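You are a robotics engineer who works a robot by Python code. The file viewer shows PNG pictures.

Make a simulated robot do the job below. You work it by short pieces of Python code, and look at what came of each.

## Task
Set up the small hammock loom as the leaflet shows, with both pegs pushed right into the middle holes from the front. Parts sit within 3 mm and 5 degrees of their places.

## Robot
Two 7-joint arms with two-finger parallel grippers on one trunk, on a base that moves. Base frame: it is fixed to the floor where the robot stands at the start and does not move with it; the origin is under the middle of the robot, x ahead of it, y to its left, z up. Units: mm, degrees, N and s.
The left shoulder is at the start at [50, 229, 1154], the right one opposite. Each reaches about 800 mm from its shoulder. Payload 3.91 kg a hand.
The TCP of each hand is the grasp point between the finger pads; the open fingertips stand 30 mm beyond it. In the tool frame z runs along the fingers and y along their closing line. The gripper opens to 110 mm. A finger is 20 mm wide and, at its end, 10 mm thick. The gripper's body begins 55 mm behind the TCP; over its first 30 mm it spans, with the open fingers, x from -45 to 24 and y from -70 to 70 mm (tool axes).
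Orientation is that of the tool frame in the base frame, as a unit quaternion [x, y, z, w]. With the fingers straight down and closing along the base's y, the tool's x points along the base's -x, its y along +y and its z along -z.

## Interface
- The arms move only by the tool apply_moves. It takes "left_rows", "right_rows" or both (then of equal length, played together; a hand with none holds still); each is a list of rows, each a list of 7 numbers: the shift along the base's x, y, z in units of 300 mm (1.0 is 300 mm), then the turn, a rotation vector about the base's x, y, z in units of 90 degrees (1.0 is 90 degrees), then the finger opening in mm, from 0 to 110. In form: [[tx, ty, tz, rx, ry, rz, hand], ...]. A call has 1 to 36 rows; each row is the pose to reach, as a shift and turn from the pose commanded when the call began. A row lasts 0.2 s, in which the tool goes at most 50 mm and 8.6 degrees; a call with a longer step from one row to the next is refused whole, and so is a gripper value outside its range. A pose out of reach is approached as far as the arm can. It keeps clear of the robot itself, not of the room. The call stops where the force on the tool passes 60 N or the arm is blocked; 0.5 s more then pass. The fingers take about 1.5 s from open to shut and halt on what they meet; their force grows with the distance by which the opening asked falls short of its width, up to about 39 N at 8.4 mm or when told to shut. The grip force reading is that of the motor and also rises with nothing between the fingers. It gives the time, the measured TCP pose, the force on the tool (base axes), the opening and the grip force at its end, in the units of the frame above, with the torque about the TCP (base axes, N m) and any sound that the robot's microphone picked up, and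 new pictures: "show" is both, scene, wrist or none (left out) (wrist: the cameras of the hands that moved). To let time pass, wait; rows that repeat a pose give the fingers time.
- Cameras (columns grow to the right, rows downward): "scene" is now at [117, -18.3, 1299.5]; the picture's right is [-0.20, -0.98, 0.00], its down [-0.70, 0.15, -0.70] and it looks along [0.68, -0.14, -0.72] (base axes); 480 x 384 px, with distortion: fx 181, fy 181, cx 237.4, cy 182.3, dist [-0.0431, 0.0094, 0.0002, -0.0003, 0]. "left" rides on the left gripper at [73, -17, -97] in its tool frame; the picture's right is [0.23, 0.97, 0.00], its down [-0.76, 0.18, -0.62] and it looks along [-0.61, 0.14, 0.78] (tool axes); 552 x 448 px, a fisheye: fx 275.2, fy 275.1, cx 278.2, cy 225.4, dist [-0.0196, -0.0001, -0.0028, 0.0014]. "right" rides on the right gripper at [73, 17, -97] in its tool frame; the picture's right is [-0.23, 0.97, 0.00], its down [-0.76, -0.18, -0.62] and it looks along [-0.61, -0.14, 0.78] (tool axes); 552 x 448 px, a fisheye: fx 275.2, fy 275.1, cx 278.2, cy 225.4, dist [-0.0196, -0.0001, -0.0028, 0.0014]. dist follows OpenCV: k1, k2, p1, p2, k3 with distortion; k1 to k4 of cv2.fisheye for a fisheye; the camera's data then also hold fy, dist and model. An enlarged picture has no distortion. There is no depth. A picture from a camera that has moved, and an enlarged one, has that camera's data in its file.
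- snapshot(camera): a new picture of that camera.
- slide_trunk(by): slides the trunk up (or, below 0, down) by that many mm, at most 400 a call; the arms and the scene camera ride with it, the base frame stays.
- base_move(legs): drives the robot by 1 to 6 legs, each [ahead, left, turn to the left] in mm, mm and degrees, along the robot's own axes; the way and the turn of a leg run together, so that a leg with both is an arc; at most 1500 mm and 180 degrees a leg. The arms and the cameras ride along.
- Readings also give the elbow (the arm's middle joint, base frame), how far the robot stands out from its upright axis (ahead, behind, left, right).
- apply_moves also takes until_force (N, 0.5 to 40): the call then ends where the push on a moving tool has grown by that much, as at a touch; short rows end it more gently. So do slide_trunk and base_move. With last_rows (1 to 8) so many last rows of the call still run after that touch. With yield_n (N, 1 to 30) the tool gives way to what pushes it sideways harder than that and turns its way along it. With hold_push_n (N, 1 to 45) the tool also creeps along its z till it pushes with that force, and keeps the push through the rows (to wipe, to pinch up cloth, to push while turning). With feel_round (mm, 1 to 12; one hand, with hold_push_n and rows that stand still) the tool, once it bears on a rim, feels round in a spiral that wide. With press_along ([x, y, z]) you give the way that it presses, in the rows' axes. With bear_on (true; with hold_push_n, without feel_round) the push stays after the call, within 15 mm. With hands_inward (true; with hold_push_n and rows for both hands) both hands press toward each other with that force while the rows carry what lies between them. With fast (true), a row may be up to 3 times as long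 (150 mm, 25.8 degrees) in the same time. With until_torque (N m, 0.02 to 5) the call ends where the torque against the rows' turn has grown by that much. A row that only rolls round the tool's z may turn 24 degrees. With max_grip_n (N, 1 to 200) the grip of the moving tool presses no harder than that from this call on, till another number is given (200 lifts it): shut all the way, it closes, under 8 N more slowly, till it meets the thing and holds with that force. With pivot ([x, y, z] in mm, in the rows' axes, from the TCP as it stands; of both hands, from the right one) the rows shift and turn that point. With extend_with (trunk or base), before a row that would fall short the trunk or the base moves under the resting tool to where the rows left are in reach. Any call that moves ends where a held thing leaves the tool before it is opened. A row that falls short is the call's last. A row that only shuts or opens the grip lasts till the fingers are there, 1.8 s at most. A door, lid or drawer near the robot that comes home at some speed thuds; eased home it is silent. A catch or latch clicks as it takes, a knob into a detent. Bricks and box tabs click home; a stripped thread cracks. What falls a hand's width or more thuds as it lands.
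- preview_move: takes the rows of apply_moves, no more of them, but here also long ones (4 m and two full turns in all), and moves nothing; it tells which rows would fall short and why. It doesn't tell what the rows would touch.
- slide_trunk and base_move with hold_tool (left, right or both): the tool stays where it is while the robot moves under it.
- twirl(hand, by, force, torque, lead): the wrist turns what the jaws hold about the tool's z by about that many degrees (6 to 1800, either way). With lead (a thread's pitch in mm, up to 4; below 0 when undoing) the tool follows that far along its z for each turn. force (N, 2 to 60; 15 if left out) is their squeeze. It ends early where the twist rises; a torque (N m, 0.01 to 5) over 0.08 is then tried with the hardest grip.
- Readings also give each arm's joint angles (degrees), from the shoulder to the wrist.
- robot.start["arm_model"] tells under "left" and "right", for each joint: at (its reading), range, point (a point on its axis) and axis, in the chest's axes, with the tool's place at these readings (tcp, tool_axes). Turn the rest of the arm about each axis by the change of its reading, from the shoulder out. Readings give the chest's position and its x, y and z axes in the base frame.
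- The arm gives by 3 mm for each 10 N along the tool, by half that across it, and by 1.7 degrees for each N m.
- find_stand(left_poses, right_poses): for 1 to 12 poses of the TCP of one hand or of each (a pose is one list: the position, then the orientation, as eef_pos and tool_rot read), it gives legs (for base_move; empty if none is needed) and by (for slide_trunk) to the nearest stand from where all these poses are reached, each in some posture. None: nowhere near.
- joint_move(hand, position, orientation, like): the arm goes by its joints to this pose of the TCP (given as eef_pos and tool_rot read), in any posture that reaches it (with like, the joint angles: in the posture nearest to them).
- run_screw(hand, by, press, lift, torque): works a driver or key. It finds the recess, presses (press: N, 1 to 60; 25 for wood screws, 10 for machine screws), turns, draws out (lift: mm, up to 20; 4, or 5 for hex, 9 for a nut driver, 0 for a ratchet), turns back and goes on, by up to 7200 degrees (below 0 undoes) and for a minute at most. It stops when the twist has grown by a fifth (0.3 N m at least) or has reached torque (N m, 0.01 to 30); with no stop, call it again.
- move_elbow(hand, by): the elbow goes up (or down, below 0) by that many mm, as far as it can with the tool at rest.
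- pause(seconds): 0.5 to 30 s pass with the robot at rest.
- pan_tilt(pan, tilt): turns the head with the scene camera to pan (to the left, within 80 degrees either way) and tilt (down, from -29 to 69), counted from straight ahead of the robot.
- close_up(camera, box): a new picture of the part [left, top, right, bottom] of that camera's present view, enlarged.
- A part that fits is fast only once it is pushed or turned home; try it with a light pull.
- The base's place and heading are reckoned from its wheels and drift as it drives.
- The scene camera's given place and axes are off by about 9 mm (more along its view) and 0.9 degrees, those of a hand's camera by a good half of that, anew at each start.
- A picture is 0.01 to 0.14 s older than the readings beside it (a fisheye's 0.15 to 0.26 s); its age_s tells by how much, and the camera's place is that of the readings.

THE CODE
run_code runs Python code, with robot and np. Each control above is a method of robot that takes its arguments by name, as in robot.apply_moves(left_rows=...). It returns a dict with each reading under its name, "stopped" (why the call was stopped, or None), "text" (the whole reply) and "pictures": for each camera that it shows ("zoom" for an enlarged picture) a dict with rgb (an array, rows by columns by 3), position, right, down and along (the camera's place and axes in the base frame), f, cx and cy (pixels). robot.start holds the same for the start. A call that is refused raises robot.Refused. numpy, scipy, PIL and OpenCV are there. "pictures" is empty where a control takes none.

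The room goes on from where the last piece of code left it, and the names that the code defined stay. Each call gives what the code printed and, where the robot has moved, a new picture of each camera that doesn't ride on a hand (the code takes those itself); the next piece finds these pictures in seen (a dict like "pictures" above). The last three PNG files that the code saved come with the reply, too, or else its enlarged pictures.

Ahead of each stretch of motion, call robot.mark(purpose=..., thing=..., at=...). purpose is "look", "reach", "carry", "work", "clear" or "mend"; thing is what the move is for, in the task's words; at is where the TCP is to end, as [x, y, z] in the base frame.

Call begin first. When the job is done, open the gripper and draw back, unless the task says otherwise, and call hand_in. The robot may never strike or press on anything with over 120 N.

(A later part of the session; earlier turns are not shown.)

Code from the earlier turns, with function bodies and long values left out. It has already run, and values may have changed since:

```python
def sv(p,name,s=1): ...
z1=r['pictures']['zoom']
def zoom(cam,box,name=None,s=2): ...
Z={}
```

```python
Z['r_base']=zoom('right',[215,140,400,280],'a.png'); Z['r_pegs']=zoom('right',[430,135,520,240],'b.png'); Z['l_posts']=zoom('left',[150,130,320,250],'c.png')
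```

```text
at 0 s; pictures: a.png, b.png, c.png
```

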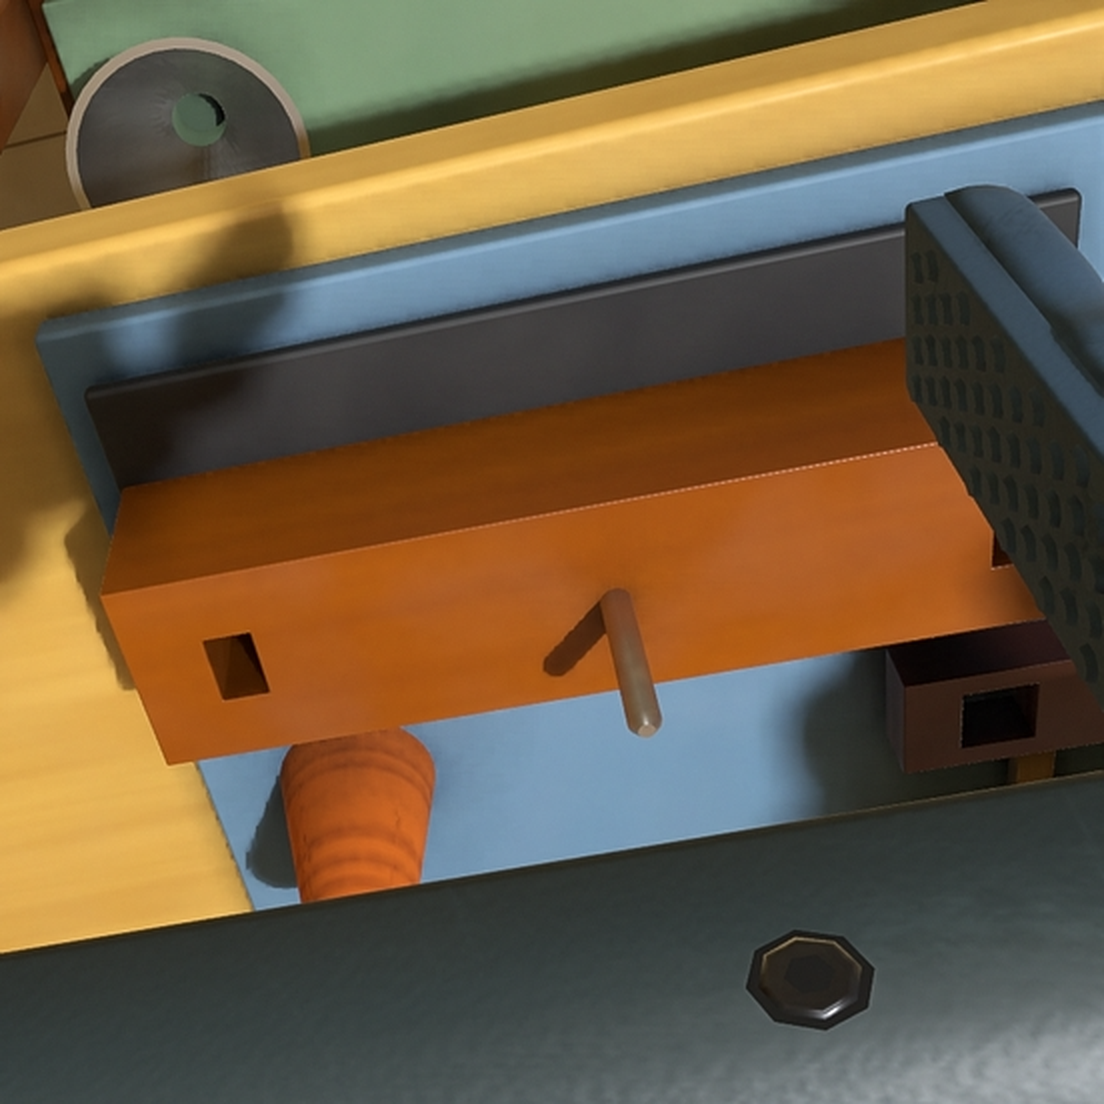

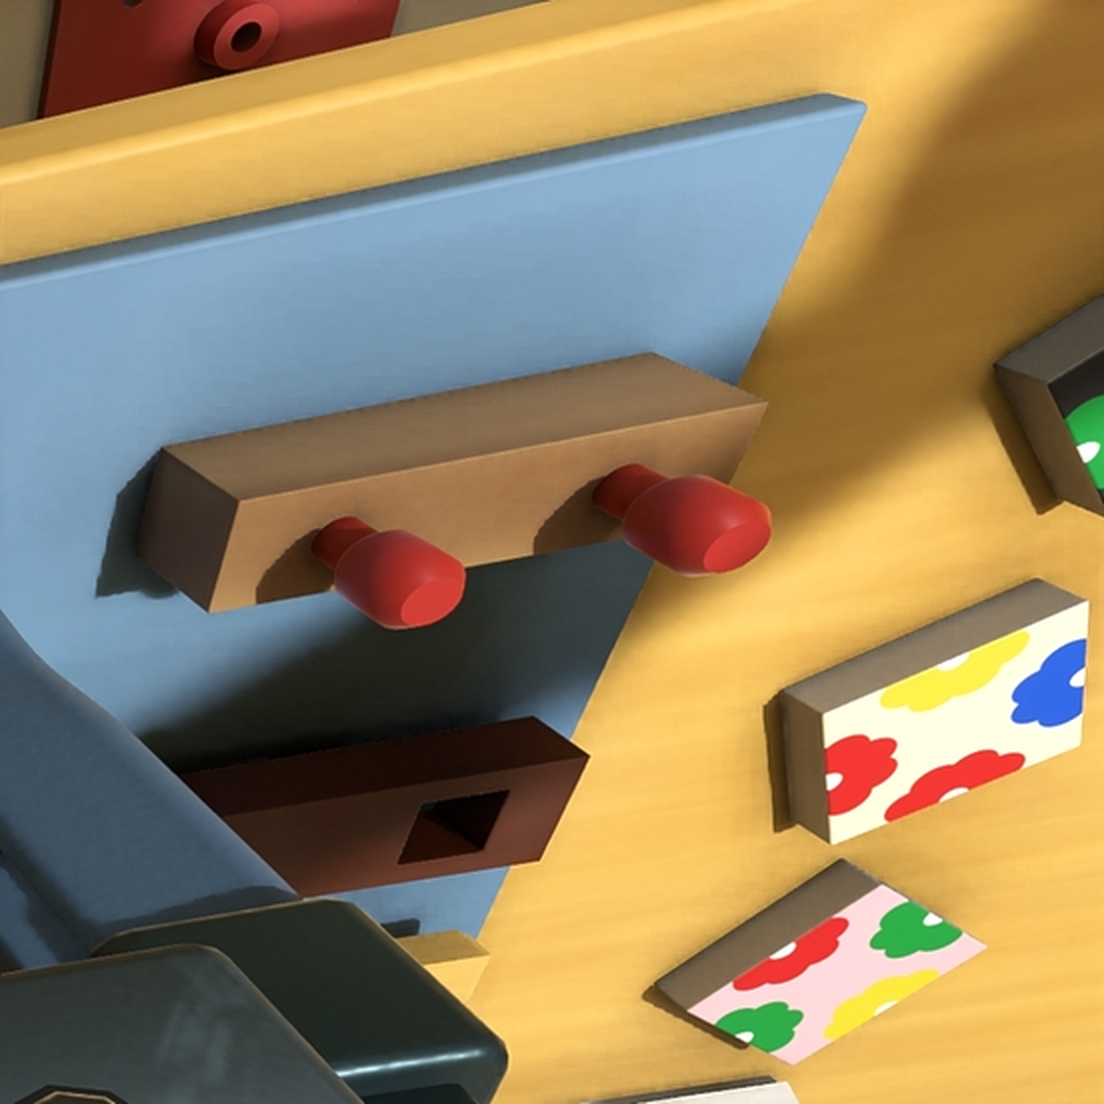

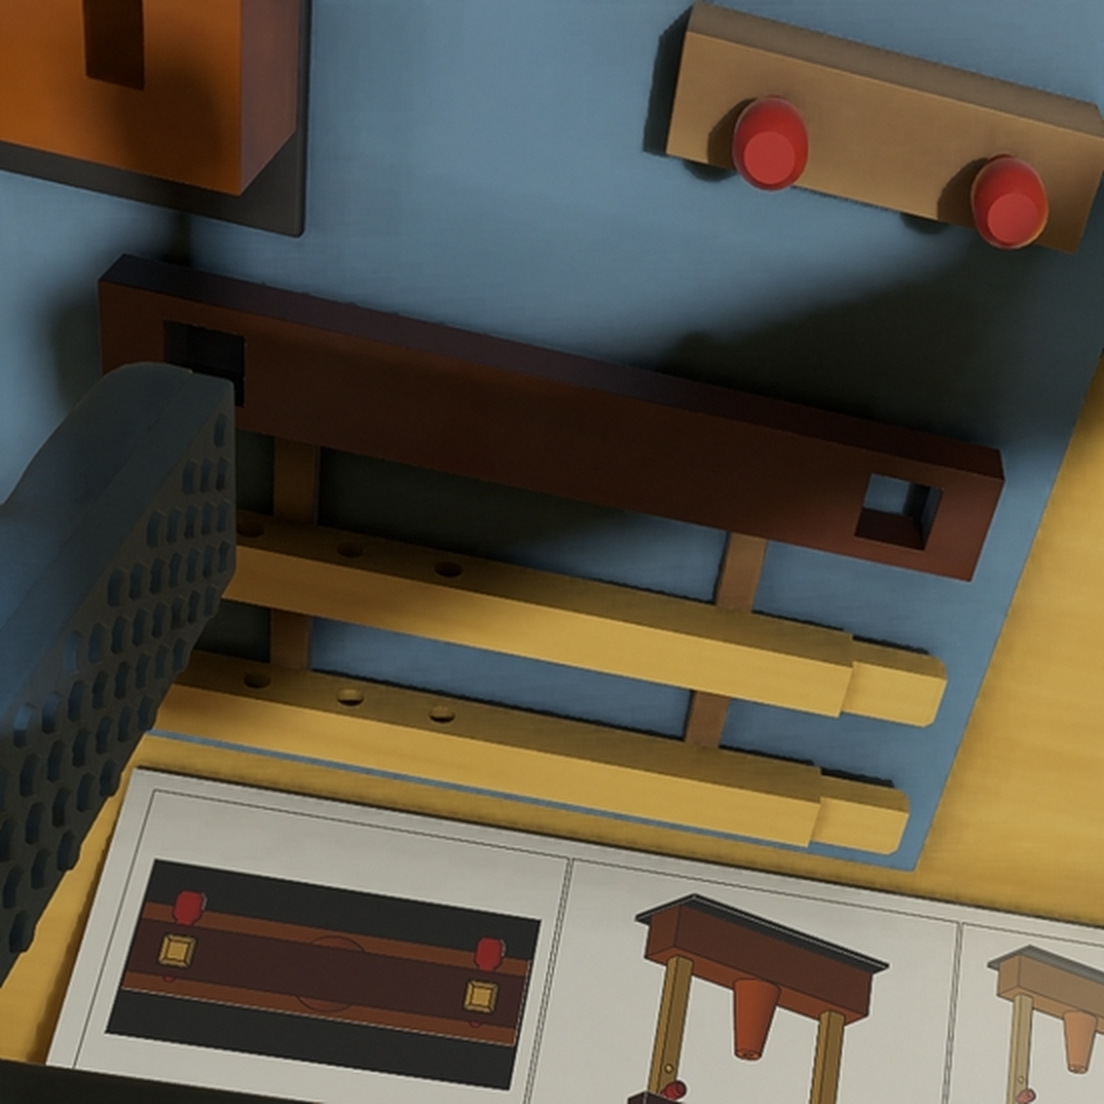

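```python
from scipy.spatial.transform import Rotation as Rot
from scipy.optimize import least_squares
np.set_printoptions(precision=2,suppress=True,linewidth=160)
CAM={'s':np.zeros(6),'l':np.zeros(6),'r':np.zeros(6)}
def campose(key,C=None):
    C=C or CAM; p=Z[key]; e=C[key[0]]
    R=np.array([p['right'],p['down'],p['along']]).T
    U,_,V=np.linalg.svd(R); R=U@V
    return np.array(p['position'])+R@e[:3], R@Rot.from_rotvec(np.radians(e[3:])).as_matrix()
def proj(key,X,C=None):
    o,R=campose(key,C); p=Z[key]; q=(np.array(X,float)-o)@R
    return np.stack([(p['f']*q[...,0]/q[...,2]+p['cx'])*2+.5,(p['f']*q[...,1]/q[...,2]+p['cy'])*2+.5],-1)
def ray(key,u,v,C=None):
    o,R=campose(key,C); p=Z[key]
    d=R@np.array([((u-.5)/2-p['cx'])/p['f'],((v-.5)/2-p['cy'])/p['f'],1]); return o,d/np.linalg.norm(d)
def onplane(key,u,v,val,ax=2):
    o,d=ray(key,u,v); return o+d*(val-o[ax])/d[ax]
def tri(ob):
    A=np.zeros((3,3));b=np.zeros(3)
    for k,u,v in ob:
        o,d=ray(k,u,v); M=np.eye(3)-np.outer(d,d); A+=M; b+=M@o
    return np.linalg.solve(A,b)
OB={
'B_fl':[('s_base1',220,426),('l_base',996,655),('s_posts',806,635)],
'B_bl':[('s_base1',183,243),('l_base',995,801),('s_posts',770,484),('l_posts',240,195)],
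'B_fr':[('s_base2',698,439),('l_base',258,465),('r_base',102,596)],
'B_br':[('s_base2',606,292),('l_base',332,647),('r_base',167,765)],
'ML_fl':[('s_base1',298,349),('l_base',942,691)],
'ML_fr':[('s_base1',353,342),('l_base',909,684)],
'ML_bl':[('s_base1',284,286),('l_base',944,745)],
'ML_br':[('s_base1',337,280),('l_base',911,738),('r_base',993,568)],
'MR_fl':[('s_base2',545,406),('l_base',387,553),('r_base',250,632)],
'MR_fr':[('s_base2',592,401),('l_base',350,545),('r_base',203,641)],
'MR_bl':[('s_base2',518,353),('l_base',410,616),('r_base',270,692)],
'MR_br':[('s_base2',563,348),('l_base',373,608),('r_base',222,699)],
'pin':[('s_base1',751,96),('s_base2',214,282),('l_base',583,678),('r_base',646,730)],
'cone':[('s_base2',397,98),('l_base',467,855)],
'K_fl':[('s_pegs',122,541),('l_pegs',966,613),('r_pegs',768,403)],
'K_fr':[('s_pegs',795,441),('l_pegs',161,405),('r_pegs',240,500)],
'K_bl':[('s_pegs',138,405),('l_pegs',897,826)],
'K_br':[('s_pegs',789,310),('l_pegs',123,637),('r_pegs',211,613)],
'K0_fl':[('s_pegs',179,652),('l_pegs',936,544),('r_pegs',653,352)],
'K0_fr':[('s_pegs',825,551),('l_pegs',180,347),('r_pegs',163,447)],
'pegL':[('s_pegs',228,326),('l_pegs',777,758),('r_pegs',735,547)],
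'pegR':[('s_pegs',607,272),('l_pegs',317,644),('r_pegs',429,602)],
'R_fl':[('s_posts',68,550),('s_pegs',167,129),('l_posts',1004,479),('r_pegs',588,755)],
'R_bl':[('s_posts',77,471),('l_posts',971,581),('r_pegs',540,861)],
'R_fr':[('s_posts',899,437),('s_base1',337,187),('l_posts',99,281),('r_base',904,686)],
'R_br':[('s_posts',880,366),('s_base1',316,103),('r_base',903,772)],
'HL_fl':[('s_posts',127,526),('l_posts',943,489),('r_pegs',509,790)],
'HL_fr':[('s_posts',200,518),('l_posts',871,473),('r_pegs',421,804)],
'HL_bl':[('s_posts',131,478),('l_posts',924,550),('r_pegs',485,850)],
'HL_br':[('s_posts',202,470),('l_posts',855,535),('r_pegs',398,864)],
'HR_fl':[('s_base1',189,190),('l_posts',245,337),('r_base',1038,684)],
'HR_fr':[('s_base1',269,179),('l_posts',163,320),('r_base',962,695)],
'HR_bl':[('s_base1',179,135),('r_base',1035,737)],
'HR_br':[('s_base1',257,126),('r_base',961,748)],
'P1_sf':[('s_posts',176,376),('l_posts',853,664)],
'P1_sb':[('s_posts',178,337),('l_posts',839,716)],
'P1_h1':[('s_posts',575,349),('l_posts',448,569)],
'P1_h2':[('s_posts',663,338),('l_posts',350,549)],
'P1_h3':[('s_posts',751,326),('l_posts',250,528)],
'P2_sf':[('s_posts',177,271),('l_posts',820,797)],
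'P2_sb':[('s_posts',178,237),('l_posts',807,846)],
'P2_h1':[('s_posts',556,246),('l_posts',441,714)],
'P2_h2':[('s_posts',639,236),('l_posts',350,697)],
'P2_h3':[('s_posts',723,227),('l_posts',257,680)],
}
LEVEL=[[k for k in OB if k[:2] in('B_','ML','MR')],[k for k in OB if k[:2]=='K_'],[k for k in OB if k[:2] in('R_','HL','HR')],['P1_sf','P1_sb','P2_sf','P2_sb'],[k for k in OB if '_h' in k],['K0_fl','K0_fr']]
EXTRA=[]
def BA(verbose=True):
    global PT
    names=list(OB); x0=np.concatenate([CAM[c] for c in 'slr']+[tri(OB[n]) for n in names])
    byk={}
    for i,n in enumerate(names):
        for k,u,v in OB[n]: byk.setdefault(k,[]).append((i,u,v))
    byk={k:np.array(v,float) for k,v in byk.items()}
    def f(x):
        C={c:x[6*i:6*i+6] for i,c in enumerate('slr')}; P=x[18:].reshape(-1,3); D=dict(zip(names,P)); r=[]
        for k,a in byk.items(): r.append(((proj(k,P[a[:,0].astype(int)],C)-a[:,1:])/max(1.3,Z[k]['f']*2/1500)).ravel())
        r.append(C['s']/np.array([5,5,7,.55,.55,.55]))
        for c in 'lr': r.append(C[c]/np.array([3,3,4,.3,.3,.3]))
        for g in LEVEL:
            z=np.array([D[n][2] for n in g if n in D]); r.append((z-z.mean())/.15)
        for e in EXTRA: r.append(e(C,D))
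        return np.concatenate(r)
    s=least_squares(f,x0,loss='soft_l1',f_scale=2)
    for i,c in enumerate('slr'): CAM[c]=s.x[6*i:6*i+6]
    PT=dict(zip(names,s.x[18:].reshape(-1,3)))
    sd=np.sqrt(np.diag(np.linalg.inv(s.jac.T@s.jac)))
    print(CAM,'\nsd',sd[:18],'cost',s.cost,len(s.fun))
    if verbose:
        for i,n in enumerate(names): print(n,PT[n],sd[18+3*i:21+3*i],[round(float(np.linalg.norm(proj(k,PT[n])-[u,v])),1) for k,u,v in OB[n]])
BA()
```

```text
{'s': array([ 1.03,  7.12,  0.65, -0.18, -0.06,  0.07]), 'l': array([-0.09, -0.17, -0.16, -0.17,  0.15,  0.3 ]), 'r': array([ 0.57,  2.34, -0.5 ,  0.29,  0.35,  0.16])} 
sd [2.27 2.83 3.54 0.2  0.18 0.17 2.47 2.53 2.76 0.21 0.17 0.19 2.71 2.33 2.77 0.2  0.17 0.18] cost 29.812932084245727 296
B_fl [493.41 -61.45 861.97] [3.68 2.21 5.84] [1.5, 1.5, 2.9]
B_bl [554.2  -61.72 861.97] [4.32 2.28 5.84] [1.2, 0.3, 1.0, 0.7]
B_fr [ 490.43 -321.16  862.02] [3.8  4.15 5.85] [0.4, 0.3, 0.4]
B_br [ 550.95 -322.57  861.99] [4.44 4.22 5.85] [0.9, 0.1, 0.5]
ML_fl [512.88 -83.05 862.01] [3.89 2.25 5.84] [1.0, 0.7]
ML_fr [512.83 -96.19 862.  ] [3.89 2.27 5.84] [0.3, 0.3]
ML_bl [534.5  -83.4  861.99] [4.12 2.28 5.84] [0.7, 0.6]
ML_br [534.26 -96.36 862.01] [4.11 2.29 5.84] [1.7, 1.5, 0.9]
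MR_fl [ 510.38 -286.95  862.05] [3.97 3.76 5.84] [2.2, 1.8, 0.6]
MR_fr [ 510.38 -299.88  862.  ] [3.98 3.91 5.85] [1.1, 0.1, 0.8]
MR_bl [ 531.72 -287.43  862.02] [4.19 3.79 5.85] [1.0, 0.3, 0.6]
MR_br [ 531.47 -300.63  861.96] [4.2  3.94 5.85] [0.5, 1.3, 1.0]
pin [ 522.25 -191.48  913.28] [3.95 2.78 5.19] [0.6, 1.4, 1.3, 0.9]
cone [ 621.72 -282.51  884.1 ] [5.24 3.91 5.73] [0.9, 0.8]
K_fl [501.45 149.32 833.34] [3.84 3.75 6.15] [0.9, 0.3, 0.5]
K_fr [499.81  38.1  833.35] [3.77 2.67 6.15] [0.4, 1.5, 1.0]
K_bl [531.45 149.27 833.34] [4.15 3.77 6.15] [1.4, 0.6]
K_br [530.13  37.94 833.4 ] [4.08 2.7  6.15] [1.8, 1.8, 1.7]
K0_fl [501.15 149.15 801.72] [3.88 3.76 6.56] [0.4, 0.4, 0.2]
K0_fr [499.87  38.21 801.74] [3.82 2.69 6.56] [1.5, 0.4, 0.3]
pegL [516.38 124.24 864.79] [3.94 3.47 5.78] [2.7, 0.5, 0.7]
pegR [515.66  63.02 864.82] [3.89 2.87 5.76] [2.3, 0.7, 0.5]
R_fl [603.01 150.56 828.89] [4.95 3.87 6.3 ] [0.7, 2.4, 0.8, 1.3]
R_bl [639.18 150.49 828.89] [5.39 3.91 6.31] [0.6, 0.6, 0.8]
R_fr [ 600.32 -109.15  828.88] [4.87 2.45 6.3 ] [0.6, 1.0, 0.6, 1.5]
R_br [ 635.82 -109.94  828.9 ] [5.32 2.52 6.3 ] [1.2, 1.2, 0.3]
HL_fl [610.26 133.5  828.89] [5.02 3.7  6.3 ] [0.0, 0.9, 0.7]
HL_fr [609.73 111.38 828.89] [5.01 3.46 6.3 ] [1.2, 0.1, 0.9]
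HL_bl [631.55 133.64 828.95] [5.29 3.72 6.3 ] [1.3, 0.7, 1.3]
HL_br [631.23 111.52 828.91] [5.27 3.49 6.3 ] [0.2, 0.2, 0.4]
HR_fl [607.94 -70.07 828.9 ] [4.96 2.39 6.3 ] [0.6, 0.4, 0.8]
HR_fr [607.7  -92.18 828.89] [4.96 2.42 6.3 ] [1.1, 0.6, 0.7]
HR_bl [630.09 -70.27 828.92] [5.24 2.45 6.3 ] [1.6, 1.0]
HR_br [629.52 -92.34 828.91] [5.24 2.46 6.3 ] [0.4, 0.3]
P1_sf [676.49 121.08 830.97] [5.95 3.67 6.5 ] [1.2, 1.0]
P1_sb [697.46 121.27 830.95] [6.23 3.7  6.5 ] [0.9, 0.7]
P1_h1 [676.31 -10.16 820.36] [5.87 2.66 6.56] [0.8, 0.5]
P1_h2 [675.85 -40.59 820.36] [5.87 2.58 6.56] [0.8, 0.6]
P1_h3 [675.39 -71.21 820.37] [5.86 2.56 6.56] [0.3, 0.2]
P2_sf [733.02 122.72 830.97] [6.72 3.77 6.5 ] [1.6, 1.0]
P2_sb [754.87 123.13 830.95] [7.03 3.81 6.5 ] [1.9, 1.1]
P2_h1 [734.29  -8.42 820.37] [6.65 2.79 6.56] [0.6, 0.4]
P2_h2 [733.94 -38.64 820.37] [6.65 2.7  6.56] [0.7, 0.4]
P2_h3 [733.54 -69.19 820.36] [6.65 2.68 6.56] [0.6, 0.4]
at 0 s; pictures: none, as the robot has not moved
```

```python
print('table edge top', onplane('r_base',500,150,793), onplane('r_pegs',300,100,793), onplane('l_base',600,310,793))
print('leaflet BR',tri([('s_posts',830,158),('l_posts',133,768)]))
print('mat corners',tri([('s_base2',752,705),('l_base',315,306),('r_base',38,340)]),tri([('s_posts',73,268),('l_posts',914,871)]))
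print('plate',tri([('s_base2',700,653),('l_base',345,365),('r_base',86,393)]),tri([('s_base1',243,672),('l_base',1036,555),('r_base',1080,195)]),tri([('s_base1',173,311),('l_base',1028,821)]))
print('tips',onplane('s_posts',877,285,680,0),onplane('s_posts',845,195,738,0),onplane('s_posts',853,285,831),onplane('s_posts',80,400,679,0),onplane('s_posts',90,397,676.5,0),onplane('s_posts',97,422,676.5,0),onplane('s_posts',188,420,676.5,0))
print('bar bottom',tri([('s_pegs',199,200),('l_posts',1001,450),('r_pegs',533,716)]))
print('rails',tri([('s_posts',298,430),('l_posts',757,600)]),onplane('s_posts',298,430,810),onplane('s_posts',329,430,810),onplane('s_posts',713,375,810),onplane('s_posts',745,372,810))
Z['s_leaf']=z1
Z['r_floor']=zoom('right',[160,0,480,130],'a.png')
zoom('scene',[0,190,340,384],'b.png')
Z['l_leaf']=zoom('left',[280,220,380,310],'c.png')
q=Rot.from_matrix(np.array([[0,1,0],[1,0,0],[0,0,-1]]).T).as_quat().tolist()
print(robot.find_stand(left_poses=[[744,20,835]+q])['text'])
print(robot.find_stand(right_poses=[[744,20,835]+q])['text'])
```

```text
table edge top [ 424.77 -199.88  793.  ] [424.31  56.64 793.  ] [ 421.69 -230.99  793.  ]
leaflet BR [ 804.66 -120.78  793.55]
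mat corners [ 444.49 -331.41  802.2 ] [783.78 170.26 801.15]
plate [ 460.   -322.22  808.55] [463.46 -59.25 808.11] [581.89 -60.48 810.03]
tips [ 680.   -116.88  827.47] [ 738.   -115.77  824.26] [ 677.43 -107.96  831.  ] [679.   153.62 824.46] [676.5  149.46 827.24] [676.5  150.29 816.13] [676.5  121.74 811.62]
bar bottom [603.28 150.95 808.98]
rails [680.85  88.83 796.55] [665.6   85.58 810.  ] [663.45  75.31 810.  ] [664.55 -55.59 810.  ] [663.82 -66.7  810.  ]
legs: [[75.0, 0.0, 0.0], [0.0, 0.0, -60.0]]
by: 0.0
legs: [[75.0, 0.0, 0.0], [0.0, 0.0, 60.0]]
by: 0.0
at 0 s; pictures: scene, a.png, b.png, c.png
```

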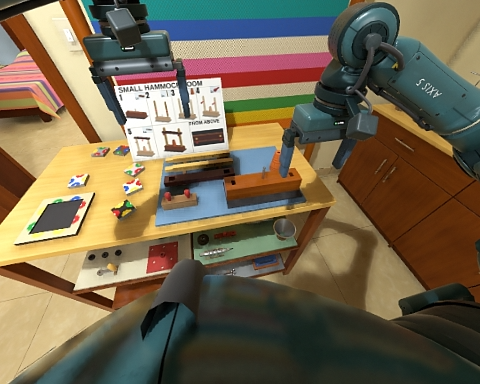

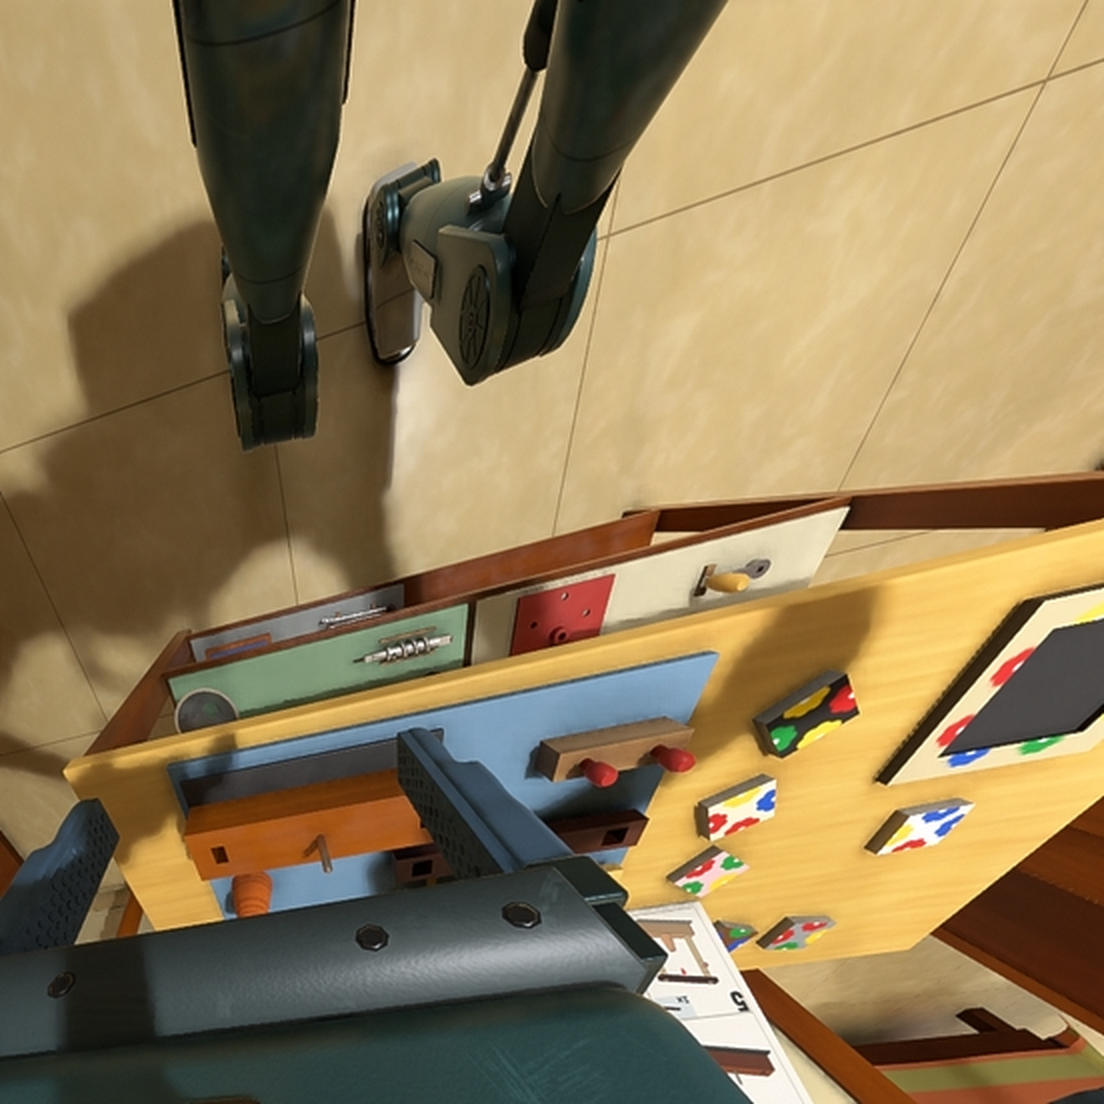

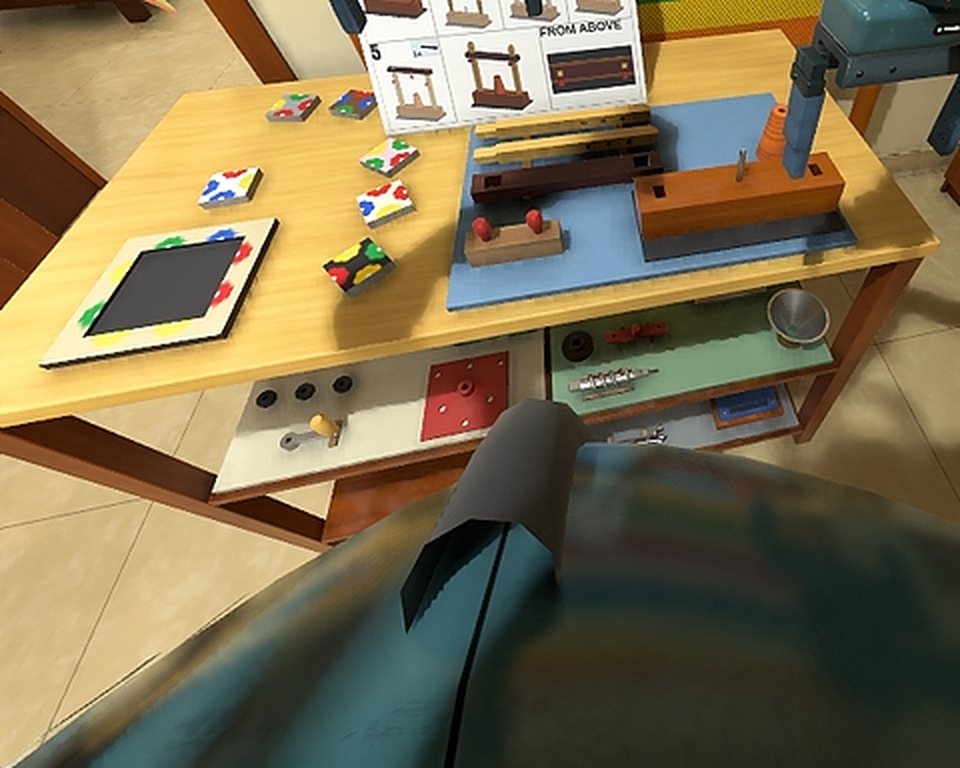

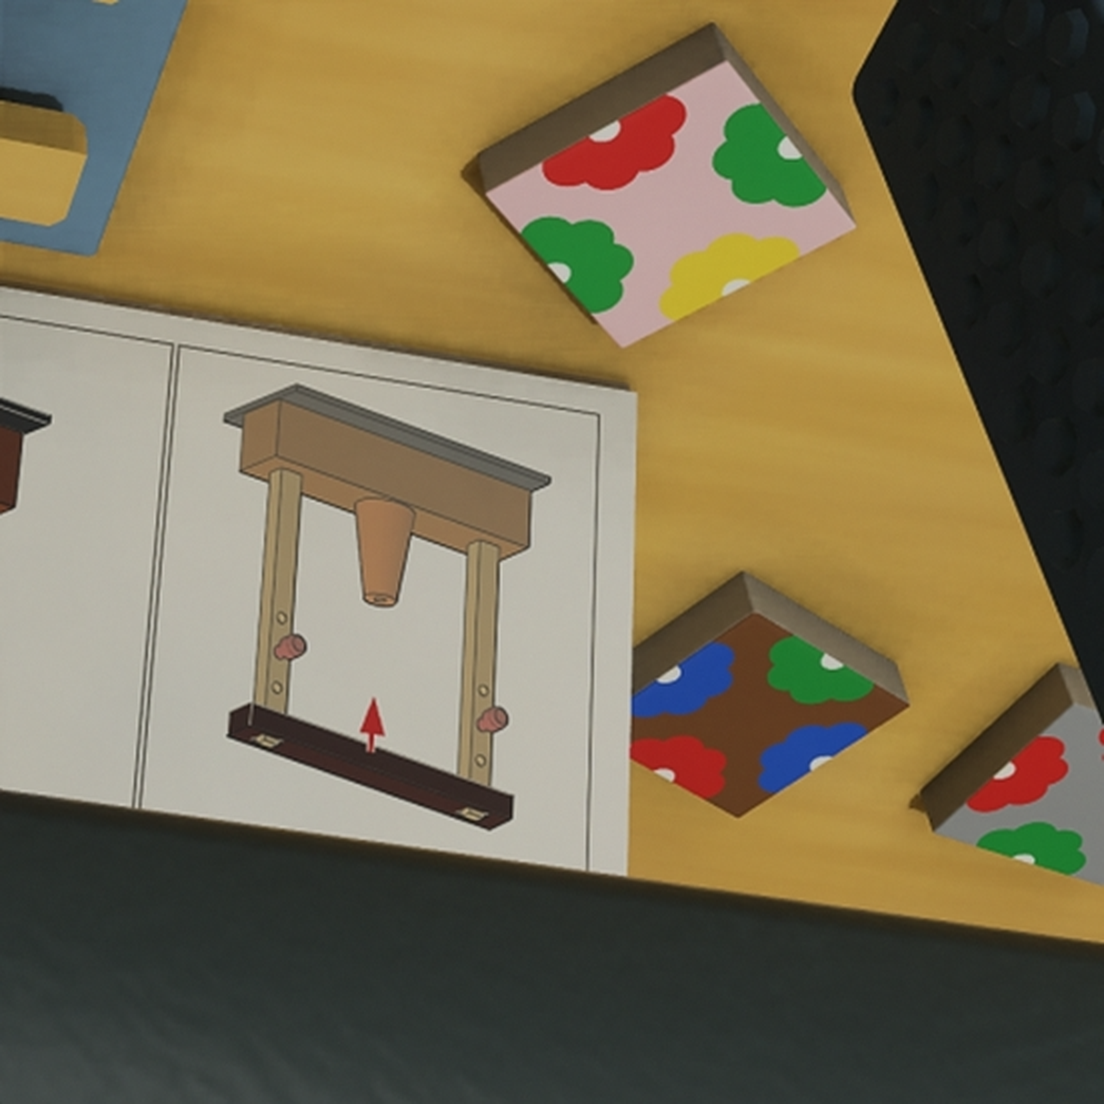

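```python
for z in (350,400,450,500,550): print('knee',onplane('r_floor',285,448,z),onplane('r_floor',475,385,z))
print('foot',onplane('r_floor',395,362,20))
print('shelf', tri([('r_floor',850,502),('r_floor',850,503)]) if 0 else [onplane('r_floor',470,600,z) for z in (400,450,500)], onplane('r_floor',622,514,0))
AM=robot.start['arm_model']
def fk(h,q,full=False):
    m=AM[h]; R=np.eye(3); t=np.zeros(3); pts=[]
    for i in range(7):
        p=np.array(m['point'][i]); a=np.array(m['axis'][i]); a=a/np.linalg.norm(a)
        pts.append(R@p+t)
        th=np.radians(q[i]-m['at'][i]); K=np.array([[0,-a[2],a[1]],[a[2],0,-a[0]],[-a[1],a[0],0]])
        Ri=np.eye(3)+np.sin(th)*K+(1-np.cos(th))*K@K
        t=t+R@(p-Ri@p); R=R@Ri
    P=R@np.array(m['tcp'])+t; O=R@np.array(m['tool_axes']).T
    return (P,O,np.array(pts)) if full else (P,O)
for h in ('left','right'):
    P,O,pts=fk(h,AM[h]['at'],True); print(np.linalg.norm(pts[3]-pts[1]),np.linalg.norm(pts[5]-pts[3]),np.linalg.norm(P-pts[5]))
for e in (2,20,40,60,144):
    q=list(AM['left']['at']); q[3]=e; P,O,pts=fk('left',q,True); print(e,np.linalg.norm(pts[5]-pts[1]))
def ik(h,P,O,chest,q0=None,n=1,yaw=0):
    Rc=Rot.from_euler('z',yaw,degrees=True).as_matrix()
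    rg=np.array(AM[h]['range']); Pc=Rc.T@(np.array(P,float)-chest); Oc=Rc.T@O; mid=rg.mean(1); half=(rg[:,1]-rg[:,0])/2
    def f(q):
        p,o=fk(h,q); return np.concatenate([p-Pc,Rot.from_matrix(o@Oc.T).as_rotvec()*200,.5*((q-mid)/half)**3])
    out=[]
    for i in range(n):
        s0=np.clip(q0 if q0 is not None else AM[h]['at'],rg[:,0]+1,rg[:,1]-1) if i==0 else np.random.uniform(rg[:,0],rg[:,1])
        s=least_squares(f,s0,bounds=(rg[:,0],rg[:,1]),max_nfev=60); out.append((np.linalg.norm(s.fun[:6]),s.x,Rc@fk(h,s.x,True)[2][3]+chest))
    return out
def ori(z,x):
    z=np.array(z,float); z/=np.linalg.norm(z); x=np.array(x,float); x-=z*(x@z); x/=np.linalg.norm(x); return np.array([x,np.cross(z,x),z]).T
def RX(a): return Rot.from_euler('x',a,degrees=True).as_matrix()
def RY(a): return Rot.from_euler('y',a,degrees=True).as_matrix()
def RZ(a): return Rot.from_euler('z',a,degrees=True).as_matrix()
for chest in ([150,-100,1154],[150,-100,1080]):
  for a in (0,20,35):
    for cs in (1,-1):
        O=RX(a)@ori([0,0,-1],[0,cs,0]); print('chest',chest,'tilt',a,'cam',cs); q=None
        for P,OO in (([744,0,830],O),([686,0,830],O),([521,-284,1030],RX(-90)@O),([521,-284,985],RX(-90)@O),([524,-80,985],RX(-90)@O)):
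            e,q,el=ik('left',P,OO,np.array(chest),q)[0]; print('   ',P,round(e,1),q.round(0),el.round(0))
```

```text
knee [ 192.29 -132.18  350.  ] [190.51 134.21 350.  ]
knee [ 197.74 -136.63  400.  ] [196.07 113.62 400.  ]
knee [ 203.19 -141.08  450.  ] [201.62  93.02 450.  ]
knee [ 208.64 -145.54  500.  ] [207.18  72.43 500.  ]
knee [ 214.08 -149.99  550.  ] [212.74  51.84 550.  ]
foot [ 89.89 119.62  20.  ]
shelf [array([443.37, 132.13, 400.  ]), array([432.98, 110.34, 450.  ]), array([422.58,  88.55, 500.  ])] [430.24 626.3    0.  ]
310.63950167356376 300.72713545671263 190.0
310.65440605277115 300.7100596920562 190.0
2 610.6625461106679
20 607.7343259879651
40 586.9502612885236
60 548.3375854924217
144 226.73762738018686
chest [150, -100, 1154] tilt 0 cam 1
    [744, 0, 830] 98.0 [ 105.    7. -147.   86. -100.   31. -172.] [ 503.  156. 1219.]
    [686, 0, 830] 76.2 [ 108.    8. -147.   94.  -98.   33. -172.] [ 498.  161. 1235.]
    [521, -284, 1030] 0.0 [  72.   17.  -94.  103. -139.   -6. -149.] [ 487.  203. 1061.]
    [521, -284, 985] 0.0 [  68.   17.  -96.   99. -141.  -10. -152.] [ 479.  199. 1037.]
    [524, -80, 985] 0.0 [  83.   50. -116.  114. -149.  -33. -144.] [ 412.  354. 1121.]
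chest [150, -100, 1154] tilt 0 cam -1
    [744, 0, 830] 0.0 [ 78.  10. -95.  47. -94.  77. -52.] [ 502.  164. 1090.]
    [686, 0, 830] 0.0 [ 79.  20. -98.  71. -96.  76. -38.] [ 492.  217. 1096.]
    [521, -284, 1030] 0.0 [ 58.  17. -78. 103. -72.  12. -46.] [459. 199. 998.]
    [521, -284, 985] 0.0 [ 49.  15. -75.  99. -67.  16. -61.] [432. 192. 957.]
    [524, -80, 985] 0.0 [ 25.  41. -42. 114. -55.  43. -73.] [315. 321. 938.]
chest [150, -100, 1154] tilt 20 cam 1
    [744, 0, 830] 106.7 [ 104.   -1. -147.   81.  -96.   49. -172.] [ 505.  110. 1211.]
    [686, 0, 830] 83.2 [ 107.   -2. -147.   89.  -92.   51. -172.] [ 501.  108. 1227.]
    [521, -284, 1030] 0.0 [  99.   13. -110.  105. -129.    1. -137.] [ 504.  178. 1193.]
    [521, -284, 985] 0.0 [  90.   13. -109.  103. -133.    2. -141.] [ 507.  179. 1147.]
    [524, -80, 985] 0.0 [ 109.   43. -134.  120. -147.  -21. -134.] [ 429.  330. 1217.]
chest [150, -100, 1154] tilt 20 cam -1
    [744, 0, 830] 0.0 [  78.   -3. -102.   34. -103.   87.  -50.] [ 502.   94. 1088.]
    [686, 0, 830] 0.0 [  83.    8. -108.   62.  -99.   87.  -33.] [ 506.  154. 1109.]
    [521, -284, 1030] 0.0 [  68.   15.  -78.  105. -103.   31.   -6.] [ 485.  189. 1046.]
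    [521, -284, 985] 0.0 [  62.   15.  -79.  103. -104.   29.  -13.] [ 471.  189. 1014.]
    [524, -80, 985] 0.0 [ 44.  48. -56. 120. -74.  43. -46.] [ 361.  347. 1001.]
chest [150, -100, 1154] tilt 35 cam 1
    [744, 0, 830] 115.8 [ 101.   -7. -147.   76.  -95.   63. -172.] [ 504.   82. 1195.]
    [686, 0, 830] 90.7 [ 103.   -7. -146.   83.  -90.   66. -172.] [ 502.   79. 1206.]
    [521, -284, 1030] 4.7 [ 100.   10. -103.  104.  -90.   22. -172.] [ 505.  165. 1204.]
    [521, -284, 985] 1.8 [ 101.    7. -113.  102.  -90.   12. -172.] [ 505.  150. 1208.]
    [524, -80, 985] 0.0 [ 125.   31. -145.  121. -143.  -17. -126.] [ 432.  277. 1298.]
chest [150, -100, 1154] tilt 35 cam -1
    [744, 0, 830] 4.2 [  74.  -19. -103.    8. -115.   91.  -58.] [ 474.    9. 1069.]
    [686, 0, 830] 0.0 [  81.   -2. -113.   52. -103.   96.  -34.] [ 505.  102. 1100.]
    [521, -284, 1030] 0.0 [  78.   11.  -80.  103. -100.   45.    0.] [ 502.  168. 1092.]
    [521, -284, 985] 0.0 [  74.   11.  -85.  102. -104.   40.   -1.] [ 497.  171. 1071.]
    [524, -80, 985] 0.0 [ 61.  48. -69. 121. -83.  48. -29.] [ 398.  346. 1053.]
chest [150, -100, 1080] tilt 0 cam 1
    [744, 0, 830] 107.0 [ 116.    8. -147.   92.  -95.   32. -172.] [ 486.  159. 1198.]
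    [686, 0, 830] 86.6 [ 119.    8. -147.  101.  -92.   33. -172.] [ 477.  164. 1217.]
    [521, -284, 1030] 0.0 [  82.   18.  -91.  107. -135.   -1. -143.] [ 498.  206. 1037.]
    [521, -284, 985] 0.0 [  76.   18.  -92.  105. -138.   -3. -147.] [ 492.  205. 1005.]
    [524, -80, 985] 0.0 [  96.   52. -117.  120. -146.  -29. -136.] [ 404.  363. 1094.]
chest [150, -100, 1080] tilt 0 cam -1
    [744, 0, 830] 0.0 [ 87.  13. -98.  54. -87.  82. -49.] [ 506.  179. 1063.]
    [686, 0, 830] 0.0 [  89.   22. -100.   76.  -88.   80.  -36.] [ 495.  226. 1073.]
    [521, -284, 1030] 0.0 [ 70.  17. -79. 107. -90.  11. -16.] [486. 201. 981.]
    [521, -284, 985] 0.0 [ 65.  17. -81. 105. -76.   9. -36.] [475. 202. 955.]
    [524, -80, 985] 0.0 [ 36.  45. -44. 120. -55.  39. -60.] [346. 337. 901.]
chest [150, -100, 1080] tilt 20 cam 1
    [744, 0, 830] 115.1 [ 114.   -1. -147.   88.  -91.   50. -172.] [ 489.  111. 1192.]
    [686, 0, 830] 92.8 [ 114.    3. -140.   95.  -90.   59. -172.] [ 489.  132. 1193.]
    [521, -284, 1030] 4.0 [ 100.   15.  -97.  107.  -90.   13. -172.] [ 500.  193. 1130.]
    [521, -284, 985] 0.8 [ 103.   13. -109.  106.  -90.    2. -172.] [ 500.  180. 1141.]
    [524, -80, 985] 0.0 [ 124.   43. -137.  123. -147.  -24. -123.] [ 404.  329. 1201.]
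chest [150, -100, 1080] tilt 20 cam -1
    [744, 0, 830] 0.0 [  88.    1. -105.   43.  -95.   92.  -47.] [ 510.  115. 1066.]
    [686, 0, 830] 0.0 [  93.   10. -110.   68.  -90.   90.  -32.] [ 509.  163. 1091.]
    [521, -284, 1030] 0.0 [ 83.  15. -80. 106. -95.  30.   1.] [ 503.  191. 1045.]
    [521, -284, 985] 0.0 [  75.   15.  -80.  106. -100.   30.   -3.] [ 495.  190. 1003.]
    [524, -80, 985] 0.0 [ 59.  50. -60. 123. -69.  42. -36.] [386. 356. 978.]
chest [150, -100, 1080] tilt 35 cam 1
    [744, 0, 830] 123.0 [ 111.   -6. -146.   83.  -90.   65. -172.] [ 493.   84. 1173.]
    [686, 0, 830] 98.2 [ 109.   -1. -136.   89.  -90.   77. -172.] [ 498.  108. 1165.]
    [521, -284, 1030] 8.6 [  96.   11.  -85.  104.  -90.   39. -172.] [ 506.  171. 1113.]
    [521, -284, 985] 6.4 [  99.   11.  -96.  104.  -90.   29. -172.] [ 505.  171. 1124.]
    [524, -80, 985] 0.0 [ 140.   29. -147.  122. -148.  -24. -111.] [ 391.  272. 1279.]
chest [150, -100, 1080] tilt 35 cam -1
    [744, 0, 830] 0.0 [  85.  -10. -107.   28. -105.  100.  -51.] [ 500.   56. 1046.]
    [686, 0, 830] 0.0 [  93.    0. -116.   60.  -93.   99.  -32.] [ 510.  113. 1086.]
    [521, -284, 1030] 0.0 [ 92.  11. -82. 102. -87.  43.   2.] [ 508.  169. 1096.]
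    [521, -284, 985] 0.0 [ 86.  11. -83. 103. -94.  42.   2.] [ 507.  170. 1060.]
    [524, -80, 985] 0.0 [ 74.  48. -69. 122. -75.  51. -23.] [ 414.  347. 1026.]
at 0 s; pictures: none, as the robot has not moved
```

```python
def bright(p,name,g=0.55,s=2):
    a=(p['rgb']/255.)**g; sv((a*255).astype(np.uint8),name,s)
Z['l_fA0']=zoom('left',[110,140,220,270]); bright(Z['l_fA0'],'a.png')
Z['l_fB0']=zoom('left',[340,185,450,305]); bright(Z['l_fB0'],'b.png')
Z['r_fA0']=zoom('right',[100,180,210,300]); Z['r_fB0']=zoom('right',[350,130,460,250]); bright(Z['r_fB0'],'c.png')
S=robot.start
POSE={k:S for k in Z}
```

```text
at 0 s; pictures: a.png, b.png, c.png
```

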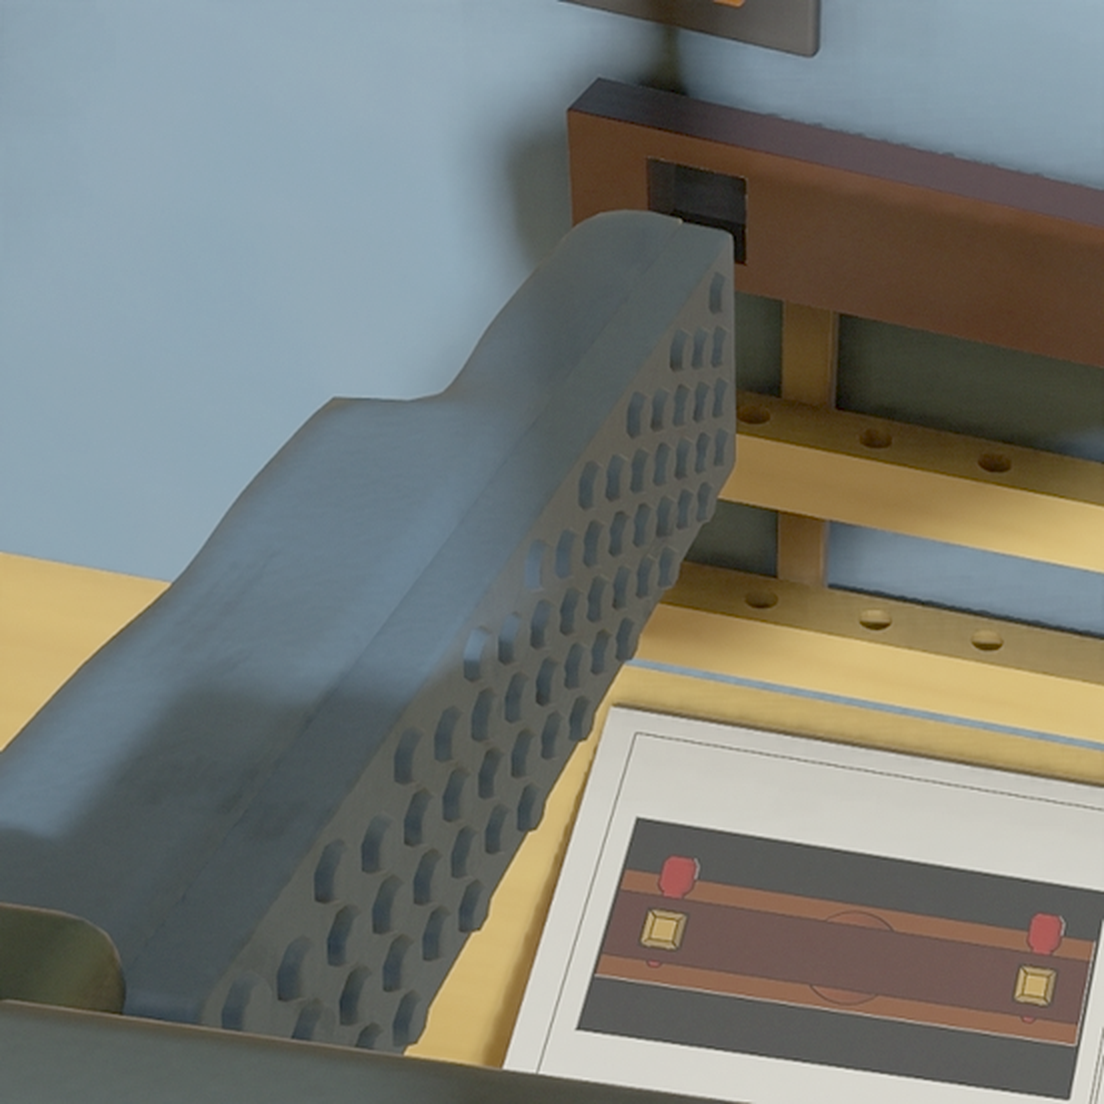

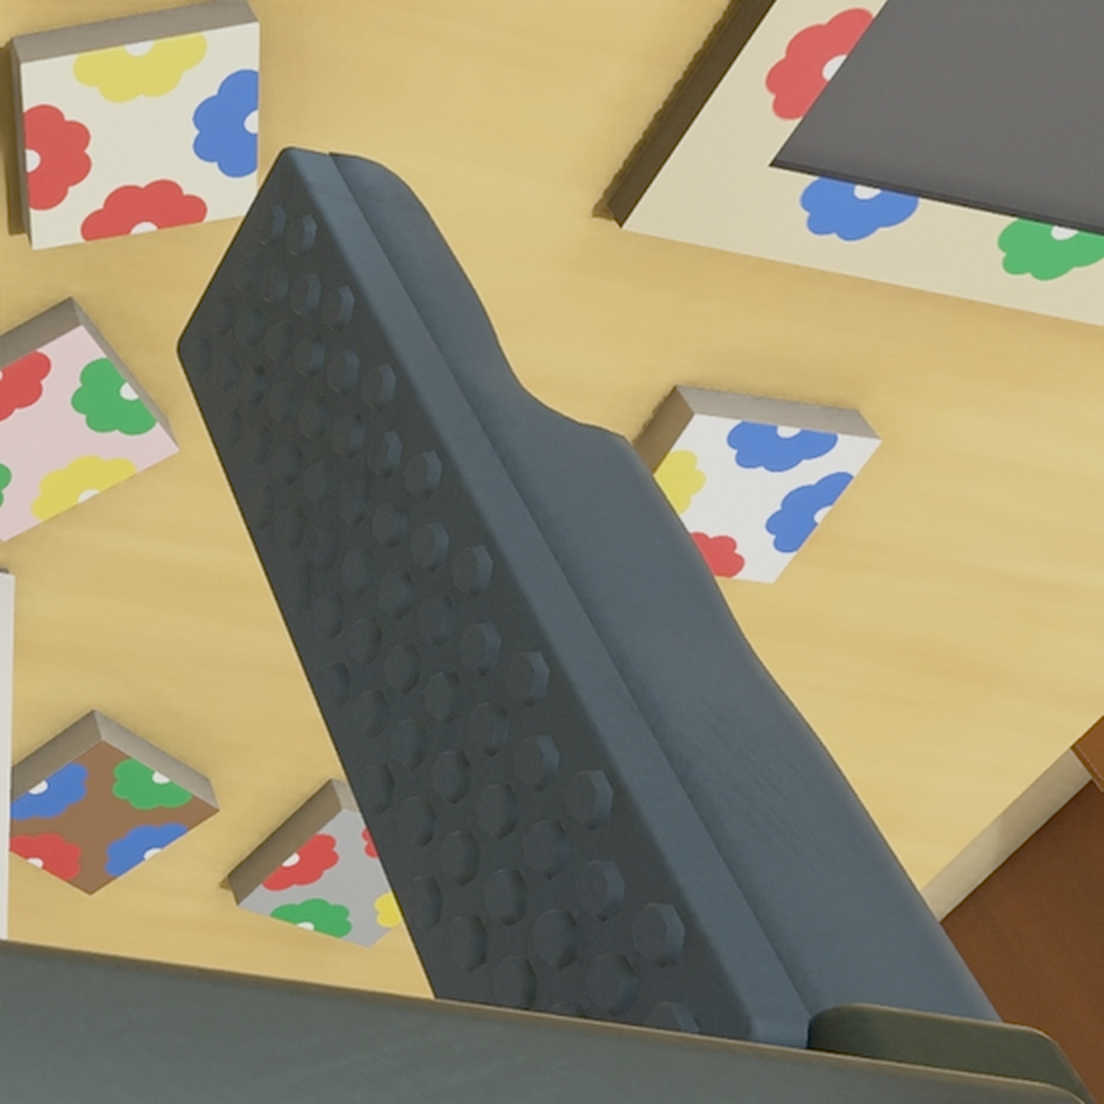

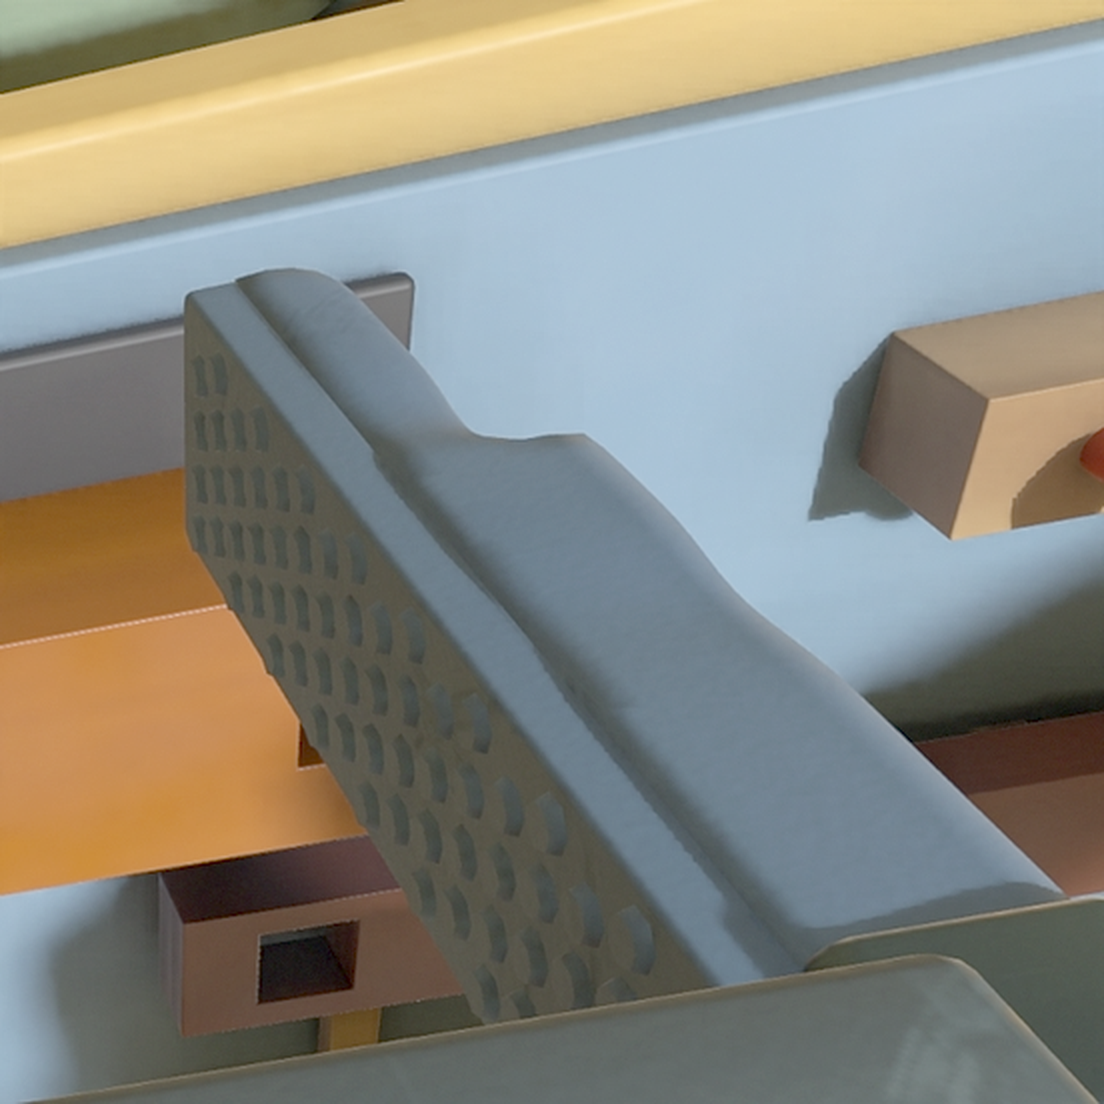

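```python
bright(Z['r_fA0'],'a.png')
def TP(s,h): return np.array(s[h+'_eef_pos'],float),Rot.from_quat(s[h+'_tool_rot']).as_matrix()
for k,h,y in (('l_fA0','left',-55),('l_fB0','left',55),('r_fA0','right',-55),('r_fB0','right',55)):
    P,O=TP(S,h); print(k,[proj(k,P+O@np.array([x,y,30])) for x in (10,-10)])
    R=np.array([Z[k]['right'],Z[k]['down'],Z[k]['along']]).T; print(O.T@(Z[k]['position']-P)); print(np.array2string(O.T@R,precision=4))
print(repr(S['left_tool_rot']),list(S['left_tool_rot']),list(S['left_eef_pos']))
Z['s_lf']=zoom('scene',[95,75,200,135]); bright(Z['s_lf'],'b.png'); POSE['s_lf']=S
Z['s_rf']=zoom('scene',[270,125,360,185]); bright(Z['s_rf'],'c.png'); POSE['s_rf']=S
for k,h in (('s_lf','left'),('s_rf','right')):
    P,O=TP(S,h); print(k,[(x,y,proj(k,P+O@np.array([x,y,30]))) for x in (10,-10) for y in (55,-55)])
```

```text
l_fA0 [array([729.5 , 182.85]), array([732.51, 432.36])]
[ 73.84 -16.95 -98.75]
[[ 0.2255 -0.7639 -0.6046]
 [ 0.9743  0.1772  0.1394]
 [ 0.0005 -0.6205  0.7842]]
l_fB0 [array([294.77, 101.25]), array([179.12, 318.55])]
[ 73.84 -16.95 -98.75]
[[ 0.2255 -0.7639 -0.6046]
 [ 0.9743  0.1772  0.1394]
 [ 0.0005 -0.6205  0.7842]]
r_fA0 [array([829.29, 104.64]), array([946.4 , 322.34])]
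[ 71.7   17.   -99.36]
[[-0.2265 -0.7607 -0.6083]
 [ 0.974  -0.1771 -0.1412]
 [-0.0004 -0.6245  0.781 ]]
r_fB0 [array([196.  , 257.54]), array([196.48, 512.59])]
[ 71.7   17.   -99.36]
[[-0.2265 -0.7607 -0.6083]
 [ 0.974  -0.1771 -0.1412]
 [-0.0004 -0.6245  0.781 ]]
[-0.001, 1.0, 0.0, 0.001] [-0.001, 1.0, 0.0, 0.001] [468.0, 70.0, 1161.5]
s_lf [(10, 55, array([285.28, 559.06])), (10, -55, array([819.94, 507.76])), (-10, 55, array([305.84, 514.98])), (-10, -55, array([819.51, 467.53]))]
s_rf [(10, 55, array([186.06, 621.73])), (10, -55, array([704.67, 542.31])), (-10, 55, array([146.24, 552.82])), (-10, -55, array([648.14, 478.97]))]
at 0 s; pictures: a.png, b.png, c.png
```

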